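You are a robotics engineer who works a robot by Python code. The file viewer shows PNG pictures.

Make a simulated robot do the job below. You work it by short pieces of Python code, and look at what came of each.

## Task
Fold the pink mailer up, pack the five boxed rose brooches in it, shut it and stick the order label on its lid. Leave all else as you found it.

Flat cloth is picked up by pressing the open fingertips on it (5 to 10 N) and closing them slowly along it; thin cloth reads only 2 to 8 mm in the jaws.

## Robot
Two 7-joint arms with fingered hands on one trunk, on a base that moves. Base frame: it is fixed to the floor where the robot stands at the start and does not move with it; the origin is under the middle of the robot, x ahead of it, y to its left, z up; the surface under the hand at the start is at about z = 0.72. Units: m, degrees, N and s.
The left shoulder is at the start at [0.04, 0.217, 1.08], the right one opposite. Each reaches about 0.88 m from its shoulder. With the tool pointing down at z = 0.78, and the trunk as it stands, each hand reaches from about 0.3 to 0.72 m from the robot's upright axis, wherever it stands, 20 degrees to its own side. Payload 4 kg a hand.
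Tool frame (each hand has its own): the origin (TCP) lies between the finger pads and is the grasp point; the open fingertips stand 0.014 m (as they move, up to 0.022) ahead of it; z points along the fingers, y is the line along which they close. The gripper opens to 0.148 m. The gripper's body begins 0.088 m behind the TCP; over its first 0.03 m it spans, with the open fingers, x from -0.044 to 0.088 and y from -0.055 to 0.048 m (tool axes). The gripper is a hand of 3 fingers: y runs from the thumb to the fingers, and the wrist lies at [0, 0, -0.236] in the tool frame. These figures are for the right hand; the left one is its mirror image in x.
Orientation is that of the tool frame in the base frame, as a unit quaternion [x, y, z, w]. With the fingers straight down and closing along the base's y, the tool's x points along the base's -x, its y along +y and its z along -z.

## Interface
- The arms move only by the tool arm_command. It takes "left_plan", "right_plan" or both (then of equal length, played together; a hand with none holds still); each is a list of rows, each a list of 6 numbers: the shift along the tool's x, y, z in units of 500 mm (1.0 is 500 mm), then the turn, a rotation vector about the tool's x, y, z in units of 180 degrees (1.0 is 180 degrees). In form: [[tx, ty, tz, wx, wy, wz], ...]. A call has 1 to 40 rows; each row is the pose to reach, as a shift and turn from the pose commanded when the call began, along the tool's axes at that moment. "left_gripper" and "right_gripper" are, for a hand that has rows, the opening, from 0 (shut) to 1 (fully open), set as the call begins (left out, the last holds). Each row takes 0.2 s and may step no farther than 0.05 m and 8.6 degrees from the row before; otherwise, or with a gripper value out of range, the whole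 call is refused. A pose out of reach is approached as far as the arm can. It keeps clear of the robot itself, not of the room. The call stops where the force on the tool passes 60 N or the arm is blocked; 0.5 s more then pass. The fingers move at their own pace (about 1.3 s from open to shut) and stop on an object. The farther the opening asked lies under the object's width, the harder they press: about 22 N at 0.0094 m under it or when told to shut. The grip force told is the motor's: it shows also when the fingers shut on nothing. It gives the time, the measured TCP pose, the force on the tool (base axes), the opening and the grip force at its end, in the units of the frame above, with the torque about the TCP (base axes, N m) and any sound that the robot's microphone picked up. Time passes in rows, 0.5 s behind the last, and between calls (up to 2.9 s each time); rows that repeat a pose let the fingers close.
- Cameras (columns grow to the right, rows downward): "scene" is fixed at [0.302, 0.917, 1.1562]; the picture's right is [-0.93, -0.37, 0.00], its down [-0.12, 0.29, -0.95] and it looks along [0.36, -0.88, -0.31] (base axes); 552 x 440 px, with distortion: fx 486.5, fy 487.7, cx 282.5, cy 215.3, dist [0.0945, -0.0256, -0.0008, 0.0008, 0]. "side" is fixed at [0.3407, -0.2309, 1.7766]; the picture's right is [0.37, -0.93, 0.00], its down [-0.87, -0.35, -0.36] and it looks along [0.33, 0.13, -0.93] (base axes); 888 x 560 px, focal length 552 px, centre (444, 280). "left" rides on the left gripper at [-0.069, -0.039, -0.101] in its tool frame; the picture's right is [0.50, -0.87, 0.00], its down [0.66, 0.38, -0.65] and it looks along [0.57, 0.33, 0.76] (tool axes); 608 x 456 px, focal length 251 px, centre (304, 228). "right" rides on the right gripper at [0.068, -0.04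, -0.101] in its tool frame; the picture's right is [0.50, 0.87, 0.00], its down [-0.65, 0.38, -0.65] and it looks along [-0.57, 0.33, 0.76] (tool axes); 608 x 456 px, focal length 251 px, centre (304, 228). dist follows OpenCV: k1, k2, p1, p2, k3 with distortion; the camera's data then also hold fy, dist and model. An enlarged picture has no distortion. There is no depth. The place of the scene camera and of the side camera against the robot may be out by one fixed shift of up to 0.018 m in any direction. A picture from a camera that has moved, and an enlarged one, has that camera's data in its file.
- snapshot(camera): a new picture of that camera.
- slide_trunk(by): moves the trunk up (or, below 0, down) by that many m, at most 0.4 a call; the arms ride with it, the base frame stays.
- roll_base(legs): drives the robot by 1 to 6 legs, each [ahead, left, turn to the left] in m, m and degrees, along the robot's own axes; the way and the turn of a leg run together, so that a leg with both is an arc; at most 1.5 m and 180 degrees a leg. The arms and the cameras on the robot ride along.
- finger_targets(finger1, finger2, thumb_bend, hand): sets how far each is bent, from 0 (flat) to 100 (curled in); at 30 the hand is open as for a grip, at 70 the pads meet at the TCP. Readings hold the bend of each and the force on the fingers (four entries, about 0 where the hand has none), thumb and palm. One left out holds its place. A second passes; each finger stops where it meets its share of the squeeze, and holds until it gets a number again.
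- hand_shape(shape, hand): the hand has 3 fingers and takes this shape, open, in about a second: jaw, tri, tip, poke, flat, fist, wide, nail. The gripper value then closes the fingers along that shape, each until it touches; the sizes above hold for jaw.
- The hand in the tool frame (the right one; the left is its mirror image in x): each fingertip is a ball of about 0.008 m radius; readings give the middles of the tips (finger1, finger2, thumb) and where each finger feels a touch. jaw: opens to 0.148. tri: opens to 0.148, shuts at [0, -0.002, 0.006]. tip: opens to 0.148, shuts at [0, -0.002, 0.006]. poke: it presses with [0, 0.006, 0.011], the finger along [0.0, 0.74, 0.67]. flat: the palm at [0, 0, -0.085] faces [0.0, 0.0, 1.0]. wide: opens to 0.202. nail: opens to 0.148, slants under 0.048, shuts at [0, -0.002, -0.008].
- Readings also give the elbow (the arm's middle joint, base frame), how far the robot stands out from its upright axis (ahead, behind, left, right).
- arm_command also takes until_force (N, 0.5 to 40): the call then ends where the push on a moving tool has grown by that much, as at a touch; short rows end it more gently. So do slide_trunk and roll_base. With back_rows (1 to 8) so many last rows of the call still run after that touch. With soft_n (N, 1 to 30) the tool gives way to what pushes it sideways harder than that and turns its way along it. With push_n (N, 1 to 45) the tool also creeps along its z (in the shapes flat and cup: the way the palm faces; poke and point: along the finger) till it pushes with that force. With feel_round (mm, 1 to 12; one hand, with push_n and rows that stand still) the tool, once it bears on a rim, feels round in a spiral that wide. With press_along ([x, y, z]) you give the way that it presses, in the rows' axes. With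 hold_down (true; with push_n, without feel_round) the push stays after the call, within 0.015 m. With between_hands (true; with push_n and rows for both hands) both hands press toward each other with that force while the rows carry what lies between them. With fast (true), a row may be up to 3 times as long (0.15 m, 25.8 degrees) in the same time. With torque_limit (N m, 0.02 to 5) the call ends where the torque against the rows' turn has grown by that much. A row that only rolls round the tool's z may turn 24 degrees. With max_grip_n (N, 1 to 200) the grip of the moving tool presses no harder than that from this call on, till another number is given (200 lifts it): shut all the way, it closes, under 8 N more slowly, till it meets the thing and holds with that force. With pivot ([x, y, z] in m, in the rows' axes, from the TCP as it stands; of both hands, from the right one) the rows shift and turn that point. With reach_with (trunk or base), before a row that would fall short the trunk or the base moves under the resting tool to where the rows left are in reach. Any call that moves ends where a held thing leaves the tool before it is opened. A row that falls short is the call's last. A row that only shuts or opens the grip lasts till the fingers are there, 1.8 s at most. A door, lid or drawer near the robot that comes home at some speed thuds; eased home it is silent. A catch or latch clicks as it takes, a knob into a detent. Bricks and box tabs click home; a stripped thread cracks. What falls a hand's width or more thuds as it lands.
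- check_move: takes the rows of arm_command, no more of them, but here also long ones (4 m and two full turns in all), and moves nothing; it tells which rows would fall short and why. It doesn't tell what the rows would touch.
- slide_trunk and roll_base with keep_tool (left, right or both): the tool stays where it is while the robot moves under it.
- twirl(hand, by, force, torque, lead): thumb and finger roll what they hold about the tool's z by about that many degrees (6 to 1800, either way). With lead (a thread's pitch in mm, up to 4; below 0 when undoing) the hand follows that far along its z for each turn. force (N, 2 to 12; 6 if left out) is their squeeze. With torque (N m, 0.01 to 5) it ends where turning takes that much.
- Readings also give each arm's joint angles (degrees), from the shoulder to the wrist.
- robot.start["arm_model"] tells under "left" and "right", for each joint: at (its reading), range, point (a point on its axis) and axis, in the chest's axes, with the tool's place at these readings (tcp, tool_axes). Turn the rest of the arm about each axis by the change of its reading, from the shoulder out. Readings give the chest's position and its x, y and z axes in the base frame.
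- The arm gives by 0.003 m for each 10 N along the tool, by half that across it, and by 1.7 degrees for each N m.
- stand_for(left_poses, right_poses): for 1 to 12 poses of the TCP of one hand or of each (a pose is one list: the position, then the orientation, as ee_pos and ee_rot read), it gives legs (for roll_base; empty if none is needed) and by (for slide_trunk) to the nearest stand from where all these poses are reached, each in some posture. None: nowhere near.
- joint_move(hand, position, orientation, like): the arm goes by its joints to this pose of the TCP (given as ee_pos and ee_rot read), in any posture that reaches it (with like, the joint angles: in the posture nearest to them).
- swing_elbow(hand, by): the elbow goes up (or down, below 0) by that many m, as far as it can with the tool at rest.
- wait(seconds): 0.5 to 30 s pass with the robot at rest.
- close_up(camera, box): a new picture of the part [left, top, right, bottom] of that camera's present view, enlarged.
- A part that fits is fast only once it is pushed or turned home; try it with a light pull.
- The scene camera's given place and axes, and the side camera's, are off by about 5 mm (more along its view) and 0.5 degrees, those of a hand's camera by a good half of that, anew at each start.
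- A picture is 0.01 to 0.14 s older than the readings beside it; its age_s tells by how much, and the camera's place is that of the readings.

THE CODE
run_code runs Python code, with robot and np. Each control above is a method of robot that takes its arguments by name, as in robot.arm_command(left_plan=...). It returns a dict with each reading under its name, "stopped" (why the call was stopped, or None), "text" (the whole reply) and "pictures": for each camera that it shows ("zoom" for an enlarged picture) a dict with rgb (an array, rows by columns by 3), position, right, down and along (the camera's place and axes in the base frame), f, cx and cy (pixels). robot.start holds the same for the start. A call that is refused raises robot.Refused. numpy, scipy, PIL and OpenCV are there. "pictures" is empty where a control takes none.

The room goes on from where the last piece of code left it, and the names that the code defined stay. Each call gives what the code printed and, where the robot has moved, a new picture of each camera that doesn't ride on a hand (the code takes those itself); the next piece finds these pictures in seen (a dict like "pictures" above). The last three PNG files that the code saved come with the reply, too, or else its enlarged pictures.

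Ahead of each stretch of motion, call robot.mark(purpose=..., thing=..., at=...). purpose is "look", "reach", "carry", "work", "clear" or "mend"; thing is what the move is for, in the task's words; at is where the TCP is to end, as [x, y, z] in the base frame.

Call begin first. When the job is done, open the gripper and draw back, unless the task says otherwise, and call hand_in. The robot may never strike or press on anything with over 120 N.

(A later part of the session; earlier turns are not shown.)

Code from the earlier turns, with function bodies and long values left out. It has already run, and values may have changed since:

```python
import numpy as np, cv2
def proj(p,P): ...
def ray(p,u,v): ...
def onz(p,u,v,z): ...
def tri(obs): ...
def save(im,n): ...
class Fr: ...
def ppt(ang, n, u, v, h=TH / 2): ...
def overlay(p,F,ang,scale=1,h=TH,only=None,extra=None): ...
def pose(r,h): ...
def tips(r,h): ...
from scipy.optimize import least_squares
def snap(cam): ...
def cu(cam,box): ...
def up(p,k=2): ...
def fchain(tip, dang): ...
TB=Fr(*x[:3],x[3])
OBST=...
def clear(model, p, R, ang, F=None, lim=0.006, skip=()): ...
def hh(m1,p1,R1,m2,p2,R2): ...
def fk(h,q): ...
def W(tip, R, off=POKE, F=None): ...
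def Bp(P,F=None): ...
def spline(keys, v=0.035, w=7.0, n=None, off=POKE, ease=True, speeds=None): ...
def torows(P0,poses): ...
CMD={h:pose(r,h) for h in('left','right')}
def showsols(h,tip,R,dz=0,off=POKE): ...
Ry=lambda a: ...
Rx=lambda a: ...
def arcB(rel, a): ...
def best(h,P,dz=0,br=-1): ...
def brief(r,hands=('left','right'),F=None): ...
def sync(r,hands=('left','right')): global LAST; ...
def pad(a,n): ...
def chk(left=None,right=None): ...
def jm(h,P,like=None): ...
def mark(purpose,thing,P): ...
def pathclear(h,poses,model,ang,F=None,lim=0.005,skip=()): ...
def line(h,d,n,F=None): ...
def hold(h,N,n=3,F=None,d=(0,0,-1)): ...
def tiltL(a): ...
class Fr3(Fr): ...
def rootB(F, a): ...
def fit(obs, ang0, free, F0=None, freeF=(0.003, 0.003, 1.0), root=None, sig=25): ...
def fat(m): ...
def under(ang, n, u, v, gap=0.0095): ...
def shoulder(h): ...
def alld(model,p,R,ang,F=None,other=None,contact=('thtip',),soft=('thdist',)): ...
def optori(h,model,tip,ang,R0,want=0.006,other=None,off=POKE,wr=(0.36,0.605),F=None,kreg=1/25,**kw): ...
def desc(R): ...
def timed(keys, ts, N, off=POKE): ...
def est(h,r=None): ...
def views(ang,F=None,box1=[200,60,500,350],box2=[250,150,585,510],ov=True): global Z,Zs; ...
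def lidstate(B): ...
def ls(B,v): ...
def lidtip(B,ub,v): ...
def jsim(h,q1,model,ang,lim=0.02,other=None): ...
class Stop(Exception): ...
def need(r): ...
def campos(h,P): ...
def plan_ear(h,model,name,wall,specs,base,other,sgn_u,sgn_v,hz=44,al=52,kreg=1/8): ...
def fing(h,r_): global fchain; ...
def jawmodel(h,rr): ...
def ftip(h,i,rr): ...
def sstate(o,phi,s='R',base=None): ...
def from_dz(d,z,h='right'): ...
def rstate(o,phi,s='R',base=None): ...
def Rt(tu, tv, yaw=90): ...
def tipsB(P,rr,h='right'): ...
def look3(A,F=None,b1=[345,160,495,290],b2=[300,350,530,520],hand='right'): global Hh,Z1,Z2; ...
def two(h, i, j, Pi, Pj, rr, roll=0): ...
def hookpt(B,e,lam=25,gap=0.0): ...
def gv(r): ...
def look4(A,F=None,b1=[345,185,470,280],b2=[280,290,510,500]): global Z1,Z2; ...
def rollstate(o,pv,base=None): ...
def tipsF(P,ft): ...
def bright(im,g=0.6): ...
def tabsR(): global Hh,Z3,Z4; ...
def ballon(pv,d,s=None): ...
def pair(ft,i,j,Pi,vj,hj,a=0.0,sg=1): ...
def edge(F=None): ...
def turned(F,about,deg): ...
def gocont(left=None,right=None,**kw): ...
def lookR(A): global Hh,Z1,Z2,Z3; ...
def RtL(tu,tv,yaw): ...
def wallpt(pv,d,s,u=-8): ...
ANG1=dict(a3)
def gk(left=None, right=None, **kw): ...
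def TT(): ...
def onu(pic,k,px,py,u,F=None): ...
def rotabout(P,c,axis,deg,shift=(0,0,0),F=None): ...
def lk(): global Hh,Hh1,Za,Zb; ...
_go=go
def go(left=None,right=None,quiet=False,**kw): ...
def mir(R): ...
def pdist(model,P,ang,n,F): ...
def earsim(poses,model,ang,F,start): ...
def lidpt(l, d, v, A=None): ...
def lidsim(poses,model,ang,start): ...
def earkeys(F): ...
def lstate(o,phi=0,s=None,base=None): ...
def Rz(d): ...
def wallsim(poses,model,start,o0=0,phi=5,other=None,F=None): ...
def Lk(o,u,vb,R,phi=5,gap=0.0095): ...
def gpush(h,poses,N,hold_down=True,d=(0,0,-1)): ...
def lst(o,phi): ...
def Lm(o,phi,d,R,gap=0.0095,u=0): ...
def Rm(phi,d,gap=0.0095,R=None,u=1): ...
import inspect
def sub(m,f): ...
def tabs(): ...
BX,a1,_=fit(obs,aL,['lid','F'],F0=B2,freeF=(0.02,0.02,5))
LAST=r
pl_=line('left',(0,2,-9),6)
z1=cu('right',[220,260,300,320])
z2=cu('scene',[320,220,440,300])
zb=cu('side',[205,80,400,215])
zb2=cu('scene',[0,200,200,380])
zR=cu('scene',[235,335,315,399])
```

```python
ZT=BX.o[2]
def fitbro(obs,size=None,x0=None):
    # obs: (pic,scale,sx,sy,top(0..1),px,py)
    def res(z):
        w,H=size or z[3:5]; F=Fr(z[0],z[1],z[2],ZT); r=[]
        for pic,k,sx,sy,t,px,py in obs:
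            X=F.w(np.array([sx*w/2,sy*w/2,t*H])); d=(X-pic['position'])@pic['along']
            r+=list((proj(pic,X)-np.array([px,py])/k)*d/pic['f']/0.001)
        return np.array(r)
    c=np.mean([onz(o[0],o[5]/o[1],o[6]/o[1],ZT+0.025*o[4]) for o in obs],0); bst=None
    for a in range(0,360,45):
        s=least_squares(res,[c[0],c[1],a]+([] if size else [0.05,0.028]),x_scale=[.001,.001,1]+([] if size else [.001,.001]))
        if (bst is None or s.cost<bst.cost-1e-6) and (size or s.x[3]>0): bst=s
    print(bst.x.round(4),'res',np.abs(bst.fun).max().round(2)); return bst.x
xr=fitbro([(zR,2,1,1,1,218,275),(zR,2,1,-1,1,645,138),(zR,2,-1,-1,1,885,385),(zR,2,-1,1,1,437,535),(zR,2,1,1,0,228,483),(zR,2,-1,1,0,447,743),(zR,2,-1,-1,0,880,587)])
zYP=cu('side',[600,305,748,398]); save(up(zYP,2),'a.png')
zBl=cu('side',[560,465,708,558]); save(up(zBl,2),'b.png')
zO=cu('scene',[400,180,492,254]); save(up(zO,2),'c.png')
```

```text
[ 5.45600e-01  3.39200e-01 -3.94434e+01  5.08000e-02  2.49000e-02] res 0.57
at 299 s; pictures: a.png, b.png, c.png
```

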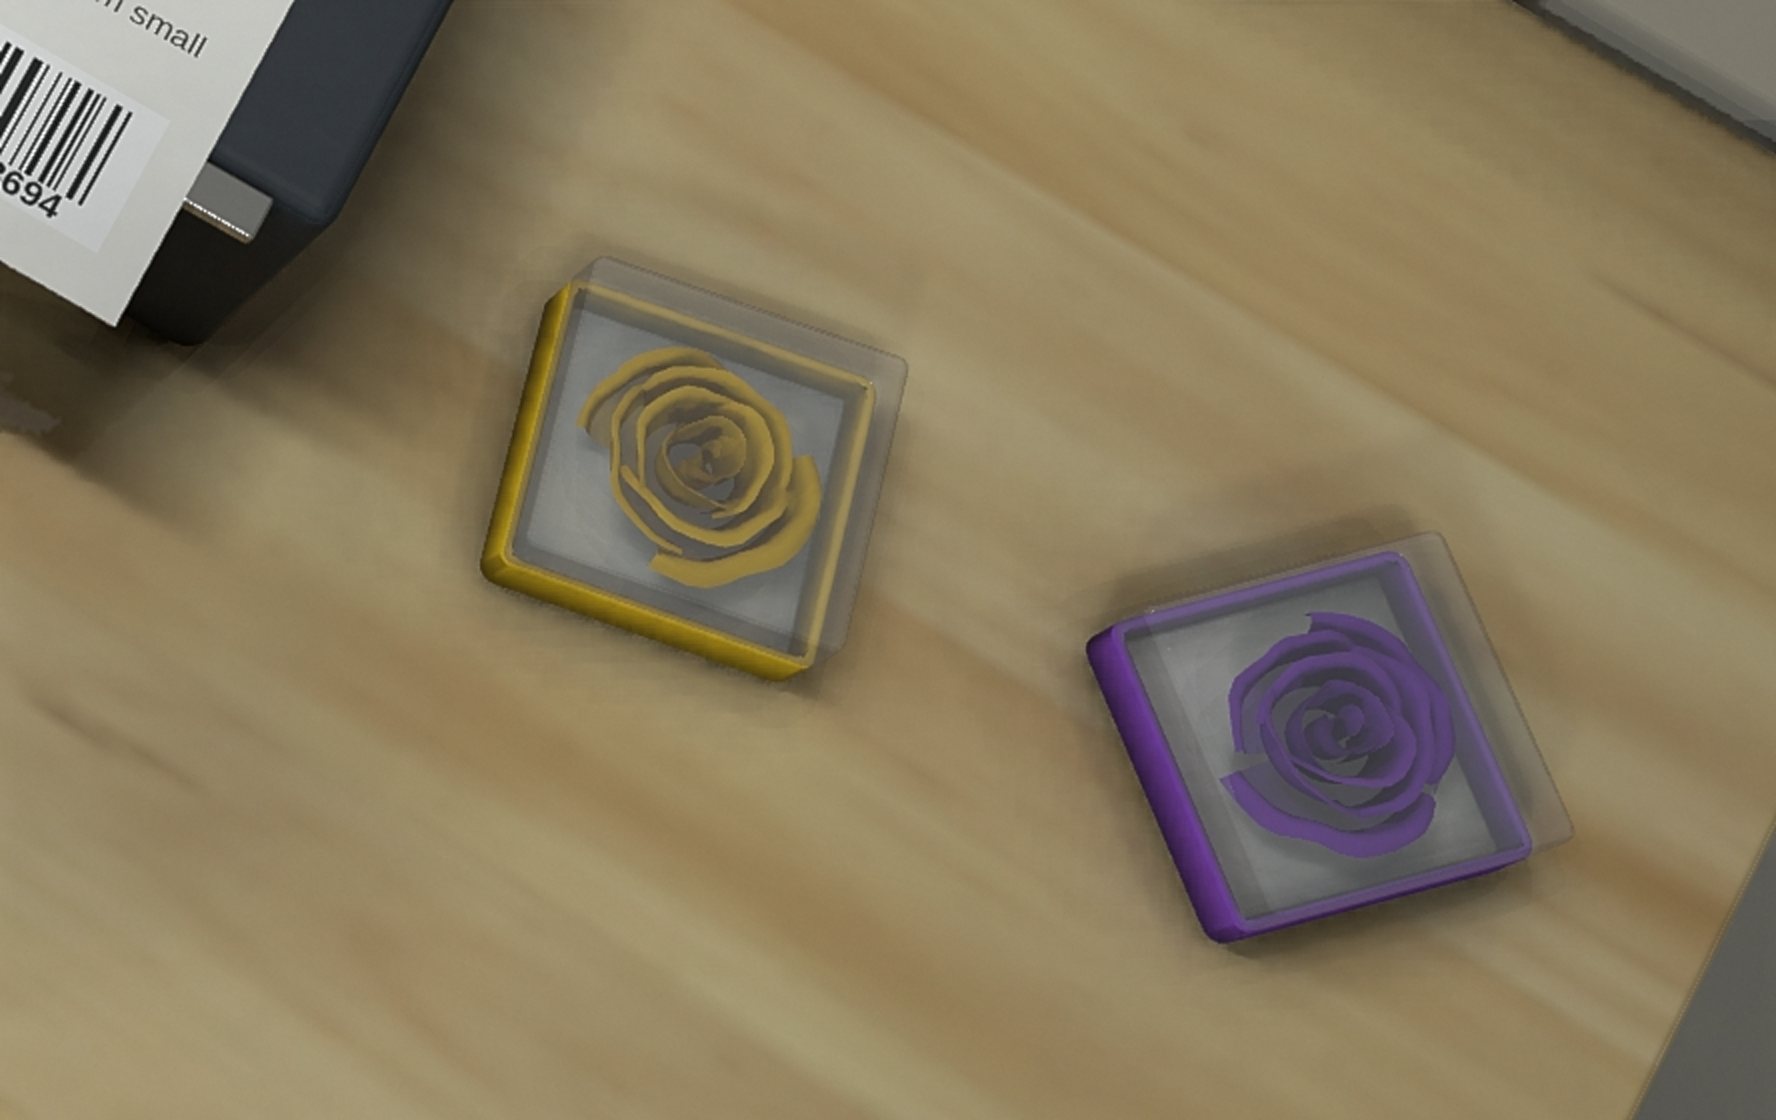

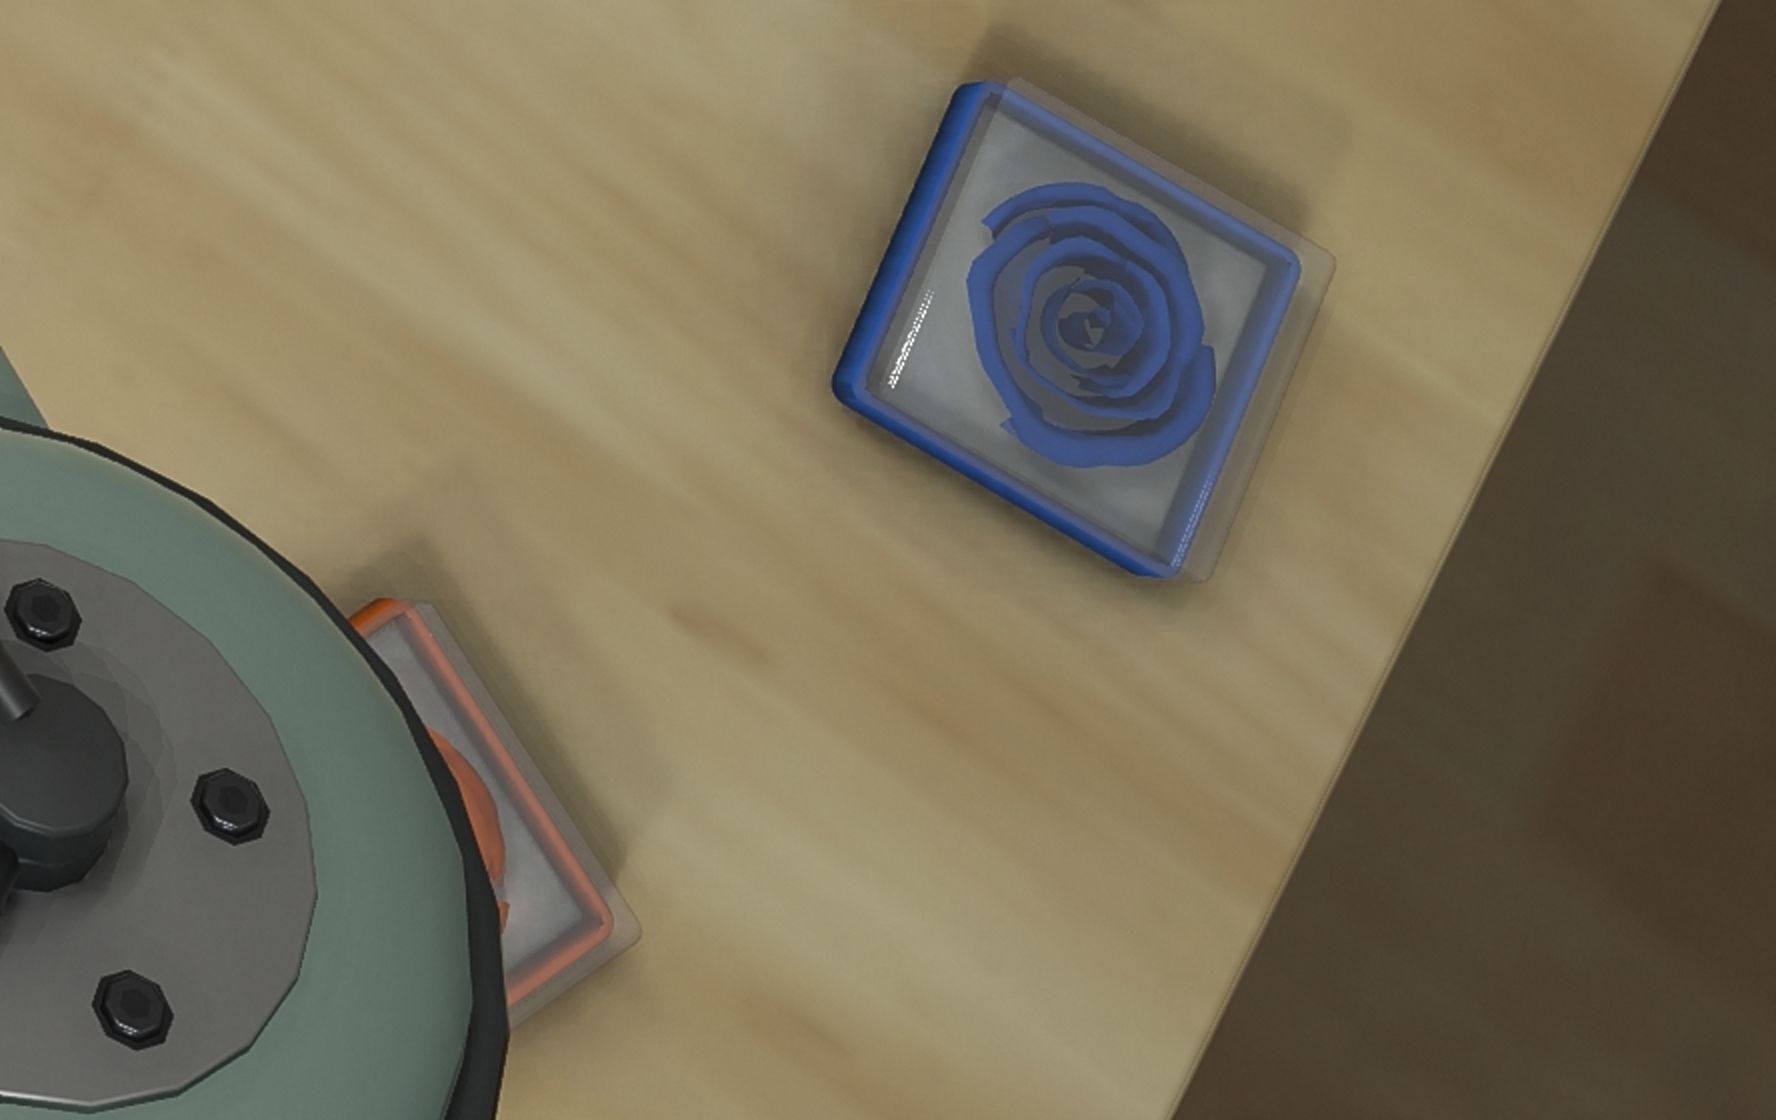

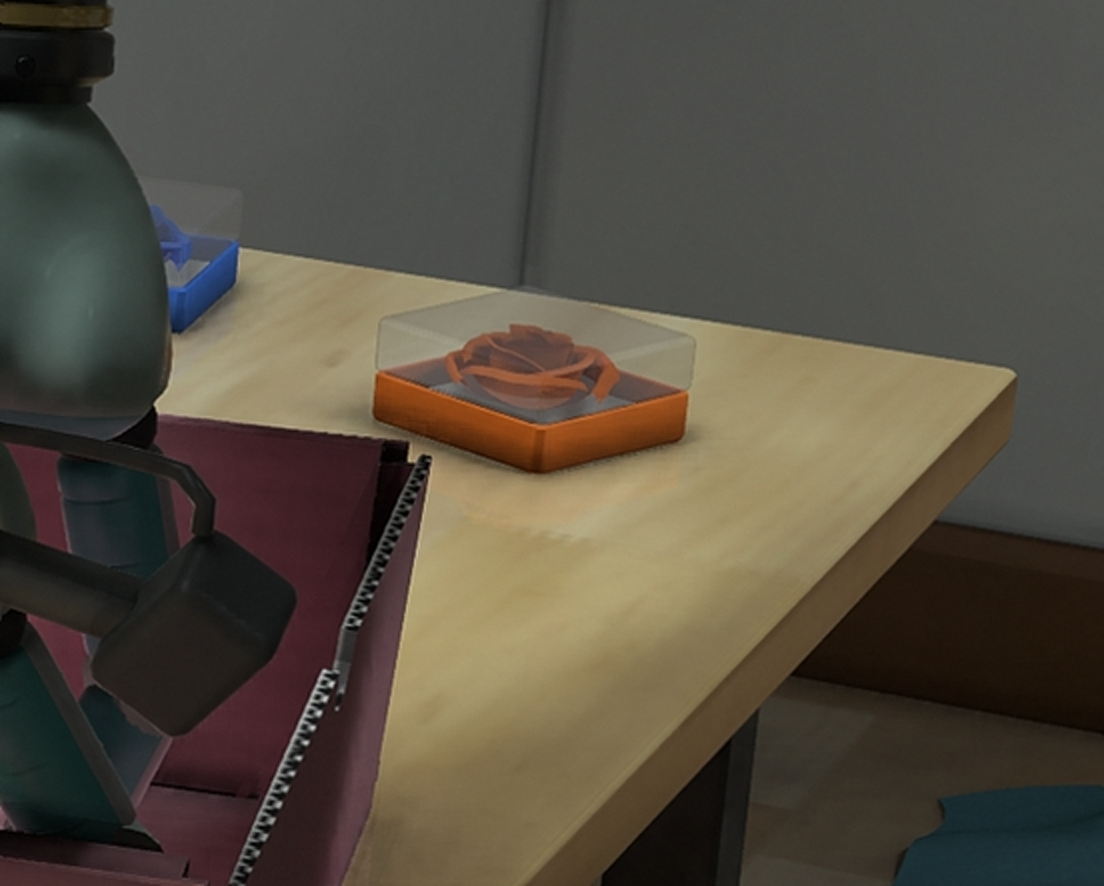

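```python
xy=fitbro([(zYP,2,1,1,1,600,253),(zYP,2,1,-1,1,910,358),(zYP,2,-1,-1,1,845,648),(zYP,2,1,1,0,546,298),(zYP,2,-1,1,0,477,578),(zYP,2,-1,-1,0,783,684)])
xp=fitbro([(zYP,2,1,-1,1,1440,530),(zYP,2,-1,-1,1,1578,836),(zYP,2,1,1,1,1143,605),(zYP,2,1,1,0,1084,642),(zYP,2,-1,1,0,1215,947)])
xb=fitbro([(zBl,2,1,1,1,1010,74),(zBl,2,1,-1,1,1339,258),(zBl,2,-1,-1,1,1207,588),(zBl,2,1,1,0,958,82),(zBl,2,-1,1,0,829,395),(zBl,2,-1,-1,0,1146,580)])
xo=fitbro([(zO,2,1,1,1,376,320),(zO,2,1,-1,1,527,284),(zO,2,-1,-1,1,697,338),(zO,2,1,1,0,371,417),(zO,2,-1,1,0,540,474),(zO,2,-1,-1,0,686,438)])
xo2=fitbro([(zBl,2,1,1,1,425,597),(zBl,2,1,-1,1,645,937),(zBl,2,1,1,0,383,595)],size=(0.0508,0.025))
zD=cu('side',[535,240,695,340]); save(up(zD,2),'a.png')
zD2=cu('scene',[250,165,342,239]); save(bright(up(zD2,2),0.7),'b.png')
ps=snap('scene'); 
for px in [(511,300),(508,350),(516,220),(520,430)]:
    o,d=ps['position'],ray(ps,*px); d=d[1] if isinstance(d,tuple) else d
    c=np.array([0.004,0]); t=(c-o[:2])@d[:2]/(d[:2]@d[:2]); X=o+t*d; print('column radius',np.linalg.norm(X[:2]-c).round(3),'z',X[2].round(3))
```

```text
[ 0.7536 -0.5278  1.5121  0.0505  0.0259] res 0.08
[ 7.48700e-01 -6.33000e-01  3.63404e+01  5.11000e-02  2.29000e-02] res 0.43
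[ 0.4852 -0.5804 -8.0022  0.0509  0.0239] res 0.39
[ 3.77100e-01 -5.07100e-01 -3.66912e+01  5.10000e-02  2.46000e-02] res 0.57
[  0.3774  -0.5031 -37.0616] res 0.43
column radius 0.223 z 0.722
column radius 0.216 z 0.619
column radius 0.233 z 0.876
column radius 0.179 z 0.449
at 299 s; pictures: a.png, b.png
```

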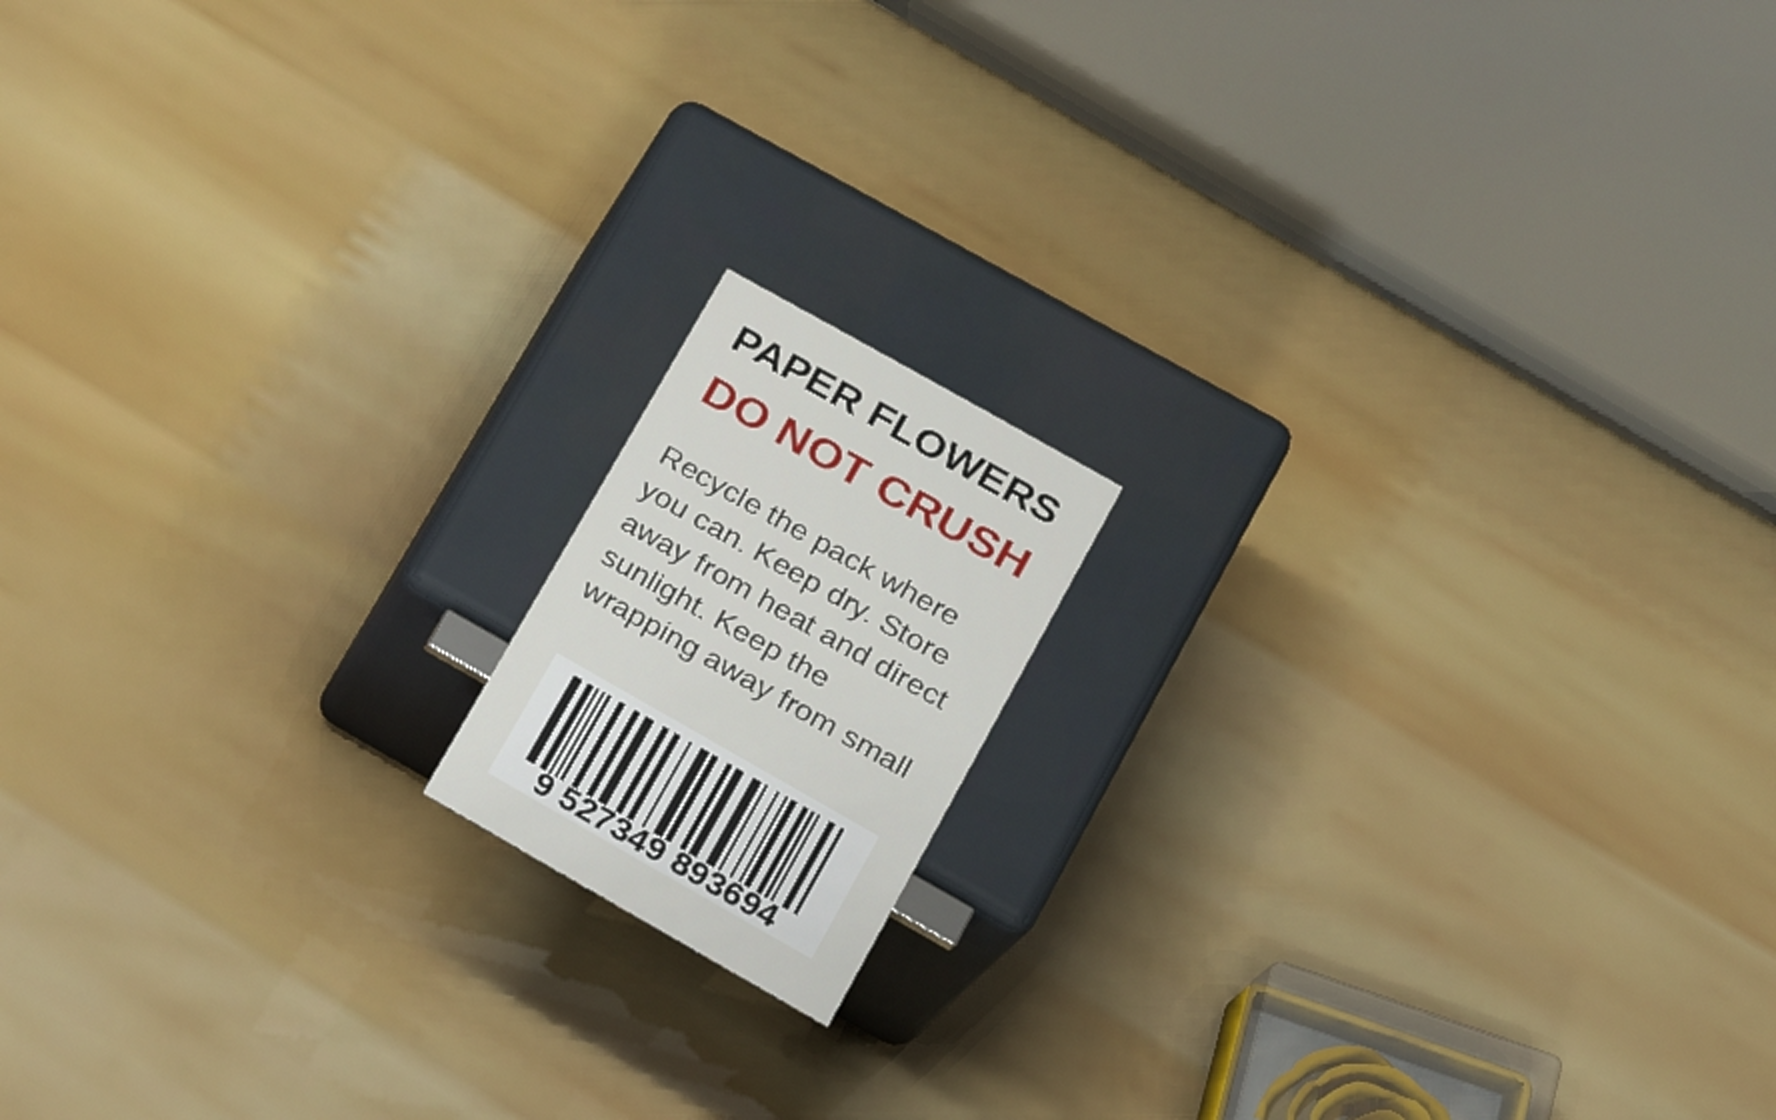

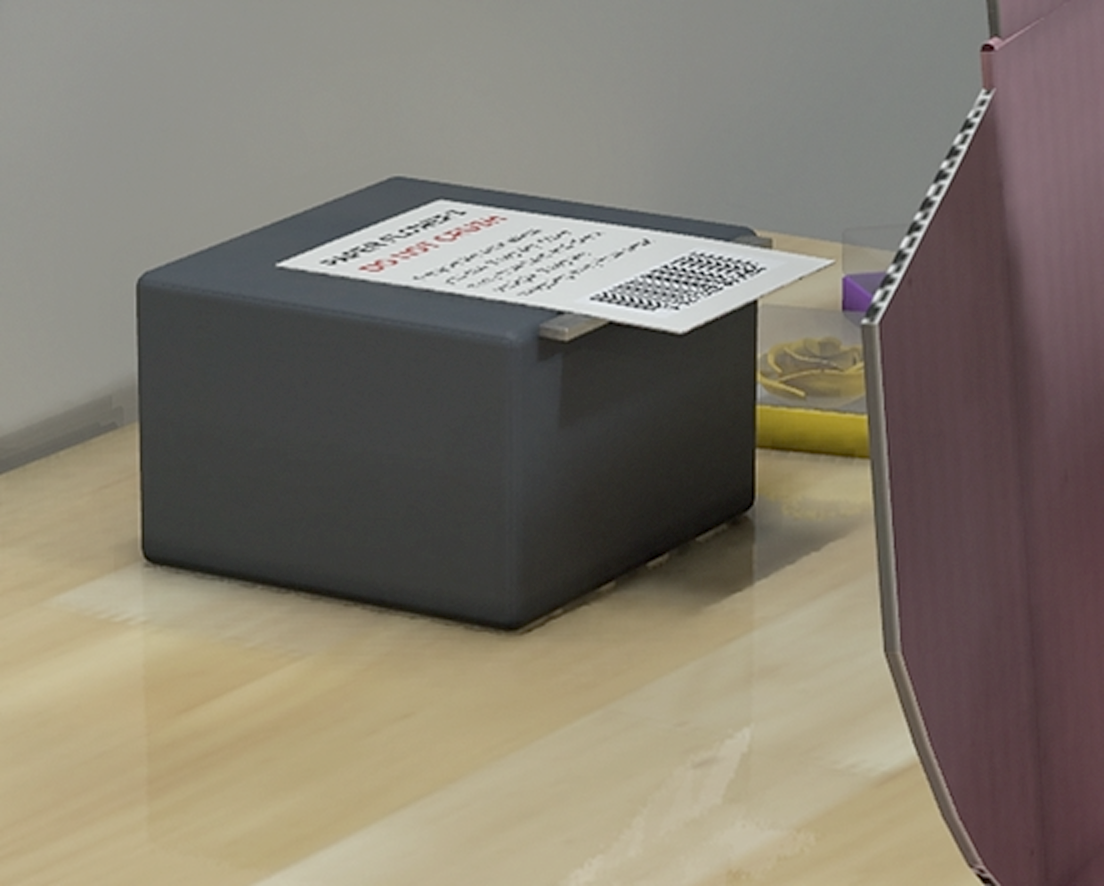

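```python
BRO={'red':xr[:3],'orange':np.r_[0.3774,-0.5040,-36.9],'blue':xb[:3],'yellow':xy[:3],'purple':xp[:3]}
LC=[tri([(zD,a[0]/2,a[1]/2),(zD2,b[0]/2,b[1]/2)]) for a,b in [((727,268),(276,264)),((1123,487),(440,199)),((830,1027),(836,262)),((424,794),(682,333))]]
print(LC)
ANG2=dict(ANG1,oL=90,sL=80,iL=100)
zT=cu('side',[300,270,540,480]); save(bright(up(zT,2),0.7),'a.png')
ps=snap('scene'); print('floor cloth',onz(ps,480,255,0),onz(ps,500,282,0),'leg foot',onz(ps,439,417,0),TB.l(onz(ps,439,417,0)))
for r_ in (0.008,0.018,0.025,0.045,0.055,0.082): print(r_,(np.array(fchain((r_,0.006),np.interp(r_,[0.008,0.036,0.082],[32,22,-14])))*1000).round().tolist())
```

```text
[(array([ 0.84348686, -0.36993255,  0.79581221]), [2.9031482777063264e-05, 2.903148277734839e-05]), (array([ 0.82945817, -0.44413482,  0.79581434]), [8.304304684074589e-05, 8.3043046841034e-05]), (array([ 0.71854303, -0.42369741,  0.79432331]), [7.739223802706212e-06, 7.739223802614284e-06]), (array([ 0.73256378, -0.3492957 ,  0.79419759]), [4.708425384116714e-05, 4.7084253841205e-05])]
floor cloth [ 0.22686972 -2.11209296  0.        ] [ 0.12657544 -1.75389991  0.        ] leg foot [ 0.33831783 -0.57161197  0.        ] [-0.05224052 -0.51080462 -0.71928545]
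0.008 [[36.0, -89.0], [43.0, -36.0], [19.0, -12.0], [8.0, 6.0]]
0.018 [[36.0, -89.0], [50.0, -38.0], [28.0, -12.0], [18.0, 6.0]]
0.025 [[36.0, -89.0], [55.0, -40.0], [34.0, -13.0], [25.0, 6.0]]
0.045 [[36.0, -89.0], [65.0, -45.0], [50.0, -14.0], [45.0, 6.0]]
0.055 [[36.0, -89.0], [68.0, -47.0], [58.0, -15.0], [55.0, 6.0]]
0.082 [[36.0, -89.0], [69.0, -47.0], [77.0, -14.0], [82.0, 6.0]]
at 299 s; pictures: a.png
```

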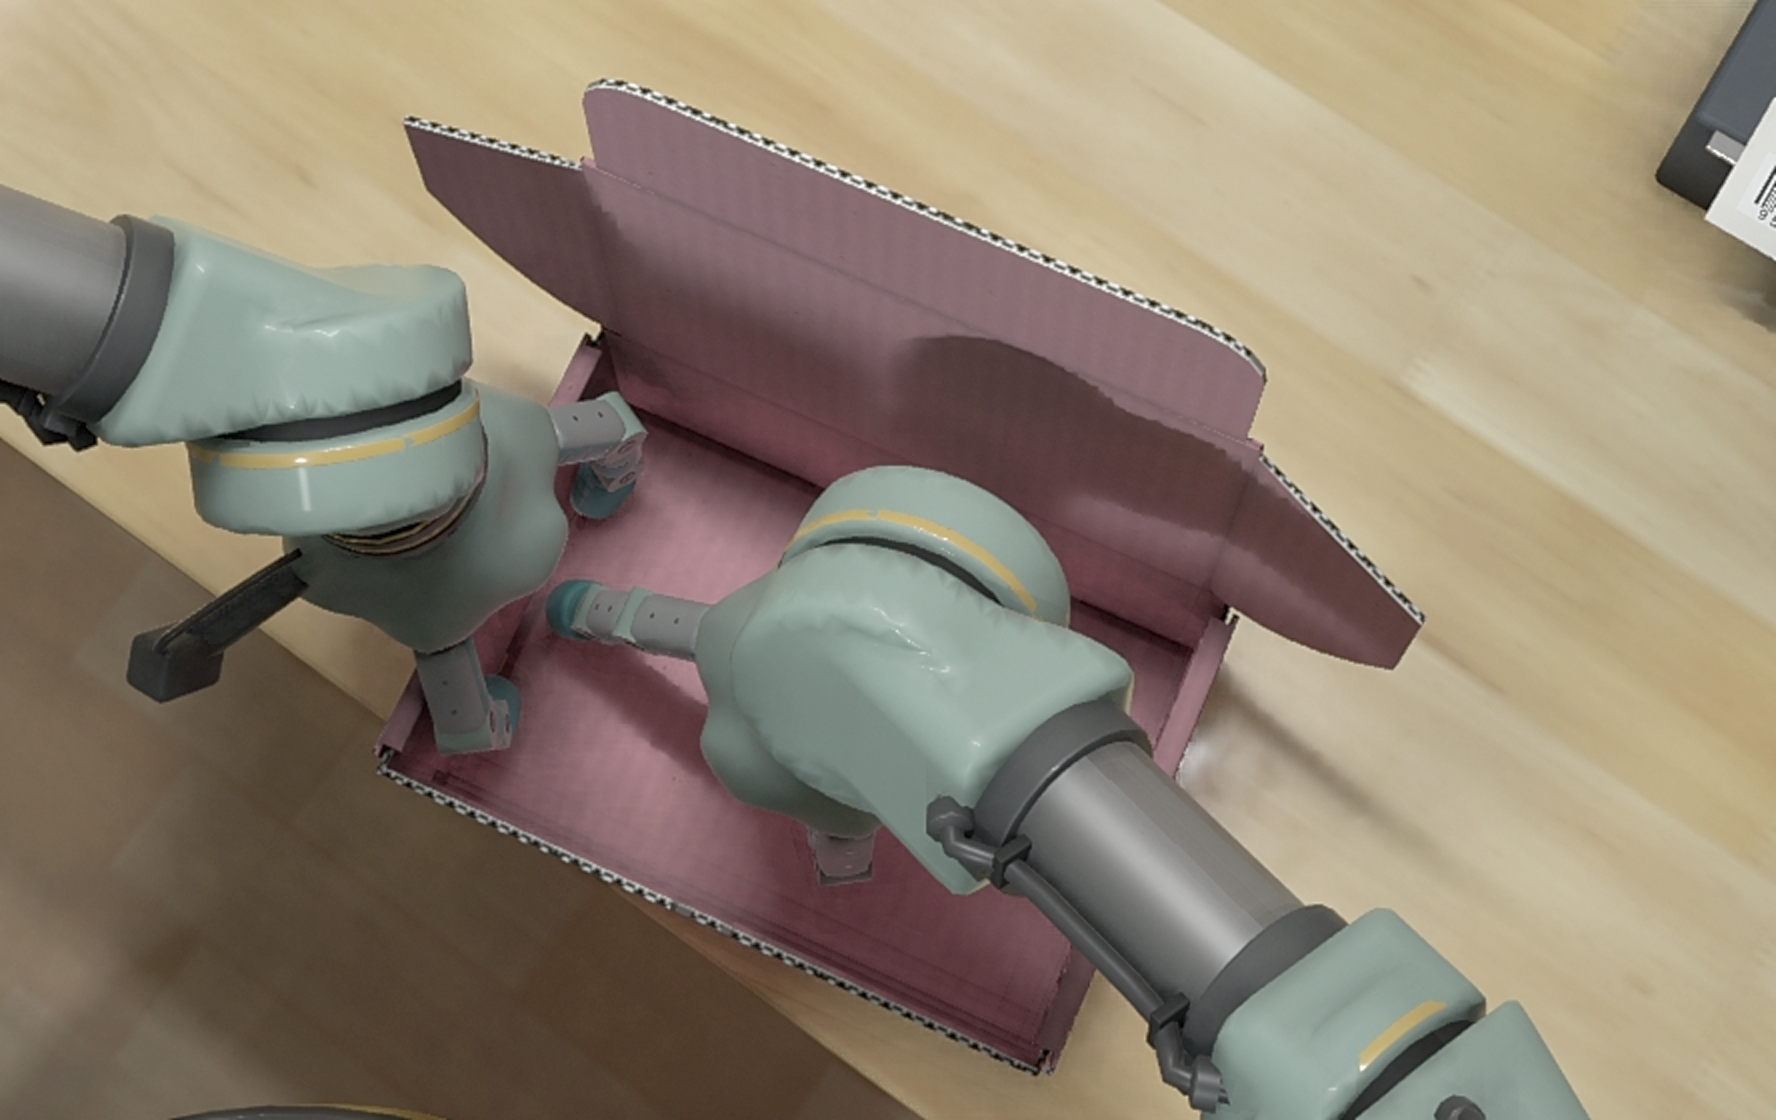

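```python
LC=np.array([a[0] for a in LC])
obs=[(zT,2,'F',-150.6,117,1.5,379,768),(zT,2,'F',-150.6,-117,1.5,1047,1071),(zT,2,'oR',77.6,-195,0,1236,619),(zT,2,'oL',-77.6,195,0,372,750),(zT,2,'oL',77.6,195,0,581,337),
(zT,2,'lid',298.5,108.7,1.5,584,160),(zT,2,'lid',298.5,-108.7,1.5,1261,446),(zT,2,'fL',268.7,174,1.5,405,121),(zT,2,'fR',268.7,-174,1.5,1422,620)]
BX,ANG2,_=fit(obs,ANG2,['lid','F','fL','fR'],freeF=(0.02,0.02,5)); print(BX.o,BX.a,edge()); TT()
def flaptip(side,phi,a=232,d=52,gap=0,ang=None):
    A=dict(ang or ANG2); n='f'+side; A[n]=phi; s=1 if side=='L' else -1
    return ppt(A,n,a/1000,s*(108.7+d)/1000,-0.0085-gap/1000)*1000
print([flaptip('R',p).round() for p in (16,40,60,85)])
f2X=np.array(LAST['right_fingertips'][1]); print(f2X)
MX=jawmodel('right',[0.021,0.089,0.021])
p0=BX.l(tips(LAST,'right')[1])*1000
keys=[est('right'),W((0,88,50),Rt(0,12,150),f2X),W((0,40,112),Rt(0,14,150),f2X),W((5,-90,130),Rt(0,16,150),f2X),W((25,-180,142),Rt(0,20,150),f2X),W((70,-200,152),Rt(0,24,150),f2X),W((102,-185,156),Rt(0,25,150),f2X),W(flaptip('R',16,gap=9),Rt(0,25,150),f2X)]
pa=spline(keys,off=f2X,speeds=[0.015,0.03,0.045,0.04,0.03,0.02,0.014])
print(len(pa),pathclear('right',pa,MX,ANG2,lim=0.008)); mLp=jawmodel('left',[0.045,0.045,0.0])
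print(min(hh(mLp,*pose(LAST,'left'),MX,*P_) for P_ in pa)); print(chk(None,pa))
for ph in (16,40,60,85):
    P_=W(flaptip('R',ph),Rt(0,25,150),f2X); print(ph,clear(MX,*Bp(P_),dict(ANG2,fR=ph),lim=0.008),best('right',P_))
```

```text
shift [-0.6  9.4  0. ] turn -0.58 {'B': 85.7, 'lid': -1.7, 'fR': 17.0, 'F': 87.5, 'eFR': 90.0, 'eBR': 90.0, 'eFL': 90.0, 'eBL': 90.0, 'oR': 90.0, 'sR': 82.0, 'iR': 98.0, 'oL': 90.0, 'sL': 80.0, 'iL': 100.0, 'fL': -0.0} res mm [0.5, -0.0, -2.8, -0.1, 0.7, -0.2, -0.4, 2.2, 0.9, -0.4, 0.2, 0.3, -0.8, -0.3, 0.3, 0.2, -0.2, -0.2]
[ 0.46653447 -0.1218912   0.71928545] -1.7495436684943795 [-110, -87, -65, -38]
left [[-40.4, 105.9, 18.7], [38.6, 105.7, 20.7], [-0.6, 126.5, 24.1]] [49.0, 49.0, 87.0]
right [[-15.6, -7.2, 13.8], [-1.7, 90.6, 32.1], [19.9, -2.5, 13.5]] [62.0, 27.0, 63.0]
[array([  86., -161.,  157.]), array([  65., -155.,  159.]), array([  51., -143.,  161.]), array([  40., -123.,  162.])]
[-0.0733  0.0431  0.0056]
17 {'base:f1dist': (4.8, 0), 'base:f1tip': (0.5, 0), 'base:thtip': (0.6, 0), 'base:thdist': (4.9, 0), 'iL:f2tip': (7.9, 0), 'table:f1dist': (7.8, 0), 'table:f1tip': (3.5, 0), 'table:thtip': (3.6, 0), 'table:thdist': (7.9, 0)}
(14, 'palm', 'f2dist')
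every row is in reach
right fingertips at the last pose, as now bent (base frame): [[0.536, -0.377, 0.826], [0.555, -0.287, 0.867], [0.572, -0.374, 0.827]]
16 {'fR:f2dist': -1.0, 'fR:f2tip': -1.5, 'fR:f2mid': 1.5} ([63, 50, -72, 60, 129, -90, -119], 35)
40 {'fR:f2dist': -1.2, 'fR:f2tip': -3.0, 'fR:f2mid': 5.2} ([64, 54, -78, 69, 129, -84, -117], 35)
60 {'fR:f2dist': -1.3, 'fR:f2tip': -4.0, 'fR:f2mid': 7.6} ([65, 56, -81, 75, 128, -80, -115], 36)
85 {'fR:f2dist': -1.5, 'fR:f2tip': -4.7} ([67, 57, -84, 81, 126, -77, -111], 38)
at 299 s; pictures: scene, side
```

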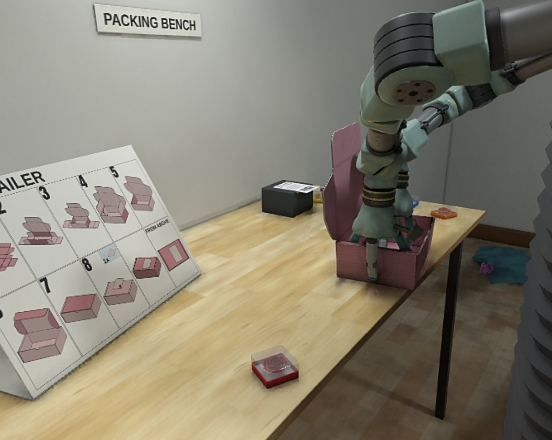

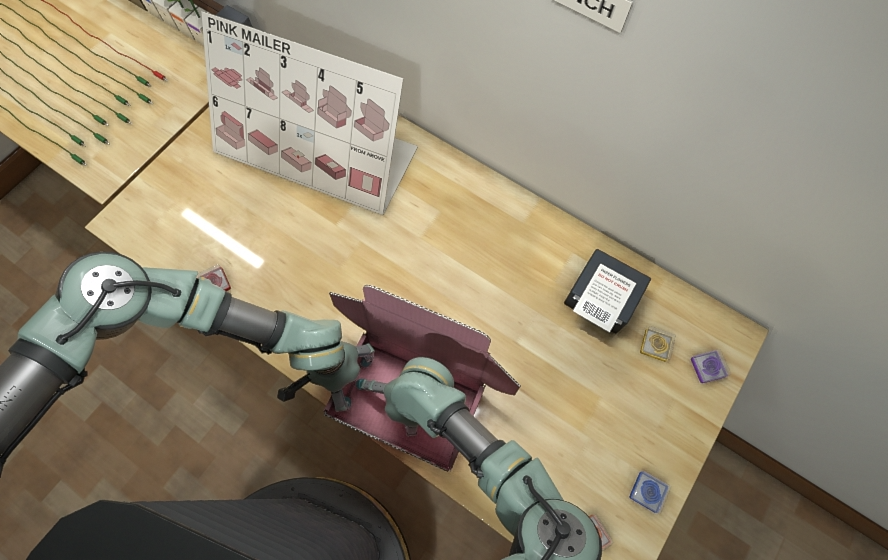

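```python
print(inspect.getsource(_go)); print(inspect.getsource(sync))
mark('reach','right lid flap of the pink mailer',pa[-1])
r=gk(None,pa); TT(); print(LAST['right_fingertips'])
zT=cu('side',[300,270,540,480]); save(bright(overlay(zT,BX,ANG2,2,only=['F','tuck','fL','fR','sL','sR']),0.7),'a.png')
```

```text
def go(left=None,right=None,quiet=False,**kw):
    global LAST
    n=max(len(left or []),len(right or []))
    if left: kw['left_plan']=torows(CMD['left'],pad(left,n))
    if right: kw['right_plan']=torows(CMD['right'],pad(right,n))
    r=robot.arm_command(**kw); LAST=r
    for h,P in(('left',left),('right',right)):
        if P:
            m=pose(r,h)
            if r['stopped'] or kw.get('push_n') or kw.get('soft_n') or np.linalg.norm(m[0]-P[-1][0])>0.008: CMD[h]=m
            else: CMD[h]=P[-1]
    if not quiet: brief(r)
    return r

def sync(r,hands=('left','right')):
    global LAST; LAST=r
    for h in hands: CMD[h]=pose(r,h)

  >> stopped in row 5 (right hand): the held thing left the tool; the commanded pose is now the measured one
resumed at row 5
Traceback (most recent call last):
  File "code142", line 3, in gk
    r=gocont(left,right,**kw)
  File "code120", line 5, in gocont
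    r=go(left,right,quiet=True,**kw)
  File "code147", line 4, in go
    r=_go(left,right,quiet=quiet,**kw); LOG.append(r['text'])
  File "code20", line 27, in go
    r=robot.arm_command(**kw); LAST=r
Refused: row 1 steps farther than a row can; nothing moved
at 301 s; pictures: scene, side
```

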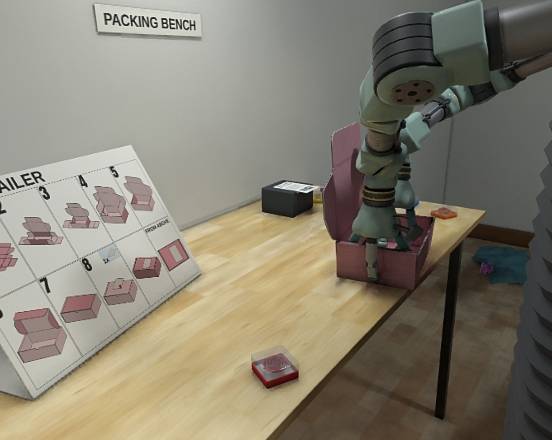

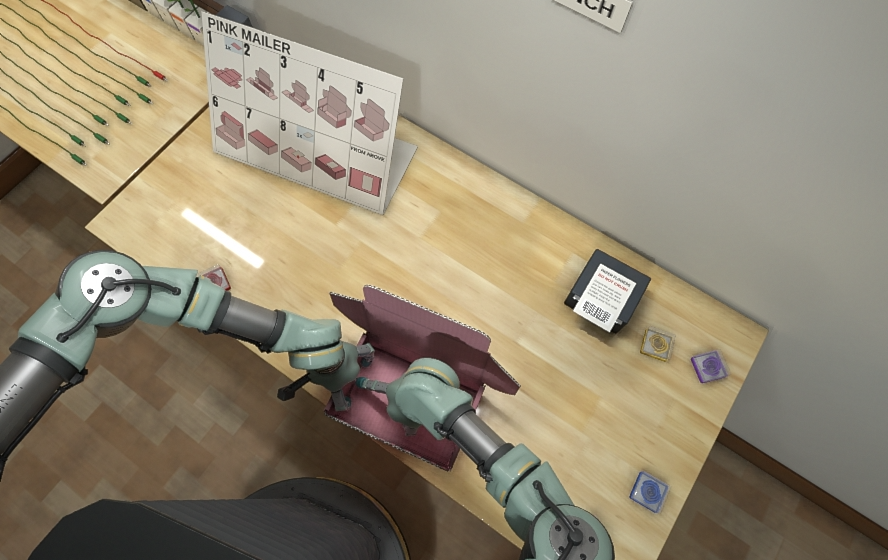

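```python
brief(LAST); sync(LAST); TT(); print(LAST['right_fingertips'])
f2X=np.array(LAST['right_fingertips'][1])
keys=[CMD['right'],W((0,40,112),Rt(0,14,150),f2X),W((5,-90,130),Rt(0,16,150),f2X),W((25,-180,142),Rt(0,20,150),f2X),W((70,-200,152),Rt(0,24,150),f2X),W((102,-185,156),Rt(0,25,150),f2X),W(flaptip('R',17,gap=7),Rt(0,25,150),f2X)]
pa=spline(keys,off=f2X,speeds=[0.03,0.045,0.04,0.03,0.02,0.014])
print(len(pa),pathclear('right',pa,MX,ANG2,lim=0.005))
mark('reach','right lid flap of the pink mailer',pa[-1])
r=gk(None,pa); TT(); print(LAST['right_fingertips'])
zT=cu('side',[300,270,540,480]); save(bright(overlay(zT,BX,ANG2,2,only=['F','tuck','fL','fR','sL','sR']),0.7),'a.png')
```

```text
t 300.7 stopped: stopped in row 5 (right hand): the held thing left the tool; the commanded pose is now the measured one chest z 1.2265
  left thumb [  1.4 128.4  24.7] tcp [  1.5 132.7  25.6] F [-2.3 -1.8  3. ] ff [4.9, 6.5, 0.0, 0.0, 11.0, 0.0] q [80, 6, -124, 81, -112, 62, 152] w 0.0298 err 5.2 0.7
  right thumb [19.6 -5.2 26.7] tcp [ 1.5  3.6 34.7] F [ 1.4 -0.1  0.1] ff [0.1, 0.0, 0.0, 0.0, 0.1, 0.1] q [65, 33, -98, 94, 92, -70, -66] w 0.0207 err 0.0 0.0
  > right joints allow a turn about the tool's z of: [240.0, -100.0]
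  > stopped in row 5 (right hand): the held thing left the tool; the commanded pose is now the measured one
  + left_touch [[-0.0398, 0.0185, 0.0064], [0.0388, 0.0196, 0.0051], [-0.0001, 0.0088, 0.0015]]
left [[-38.6, 107.9, 19.6], [40.4, 107.4, 21.1], [1.4, 128.4, 24.7]] [49.0, 49.0, 87.0]
right [[-16.6, -5.2, 27.0], [1.3, 90.5, 48.7], [19.6, -5.2, 26.7]] [63.0, 23.0, 63.0]
[[0.0179, 0.0106, 0.0057], [-0.0763, 0.0435, 0.0051], [0.0001, -0.0209, 0.0059]]
16 {}
t 304.5 stopped: None chest z 1.226
  left thumb [  1.3 128.4  24.8] tcp [  1.4 132.7  25.7] F [0.6 0.7 3.4] ff [5.4, 6.5, 0.0, 0.0, 12.7, 0.0] q [80, 6, -124, 81, -112, 62, 152] w 0.0295 err 0.1 0.2
  right thumb [ 107.7 -252.2  114. ] tcp [  89.6 -245.1  123.7] F [ 0.  -0.2  0. ] ff [0.0, 0.1, 0.1, 0.0, 0.1, 0.0] q [69, 52, -84, 62, 133, -84, -122] w 0.0208 err 1.4 0.6
  > right joints allow a turn about the tool's z of: [310.0, -50.0]
  + left_touch [[-0.0389, 0.0196, 0.0064], [0.039, 0.0187, 0.0047], [0.0005, 0.0097, 0.0011]]
left [[-37.4, 108.9, 19.8], [40.3, 107.4, 21.3], [1.3, 128.4, 24.8]] [49.0, 49.0, 87.0]
right [[71.5, -252.1, 114.3], [90.0, -157.1, 164.7], [107.7, -252.2, 114.0]] [63.0, 15.0, 63.0]
[[0.0179, 0.0106, 0.0057], [-0.0844, 0.048, -0.0009], [0.0001, -0.0209, 0.0059]]
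at 305 s; pictures: scene, side, a.png
```

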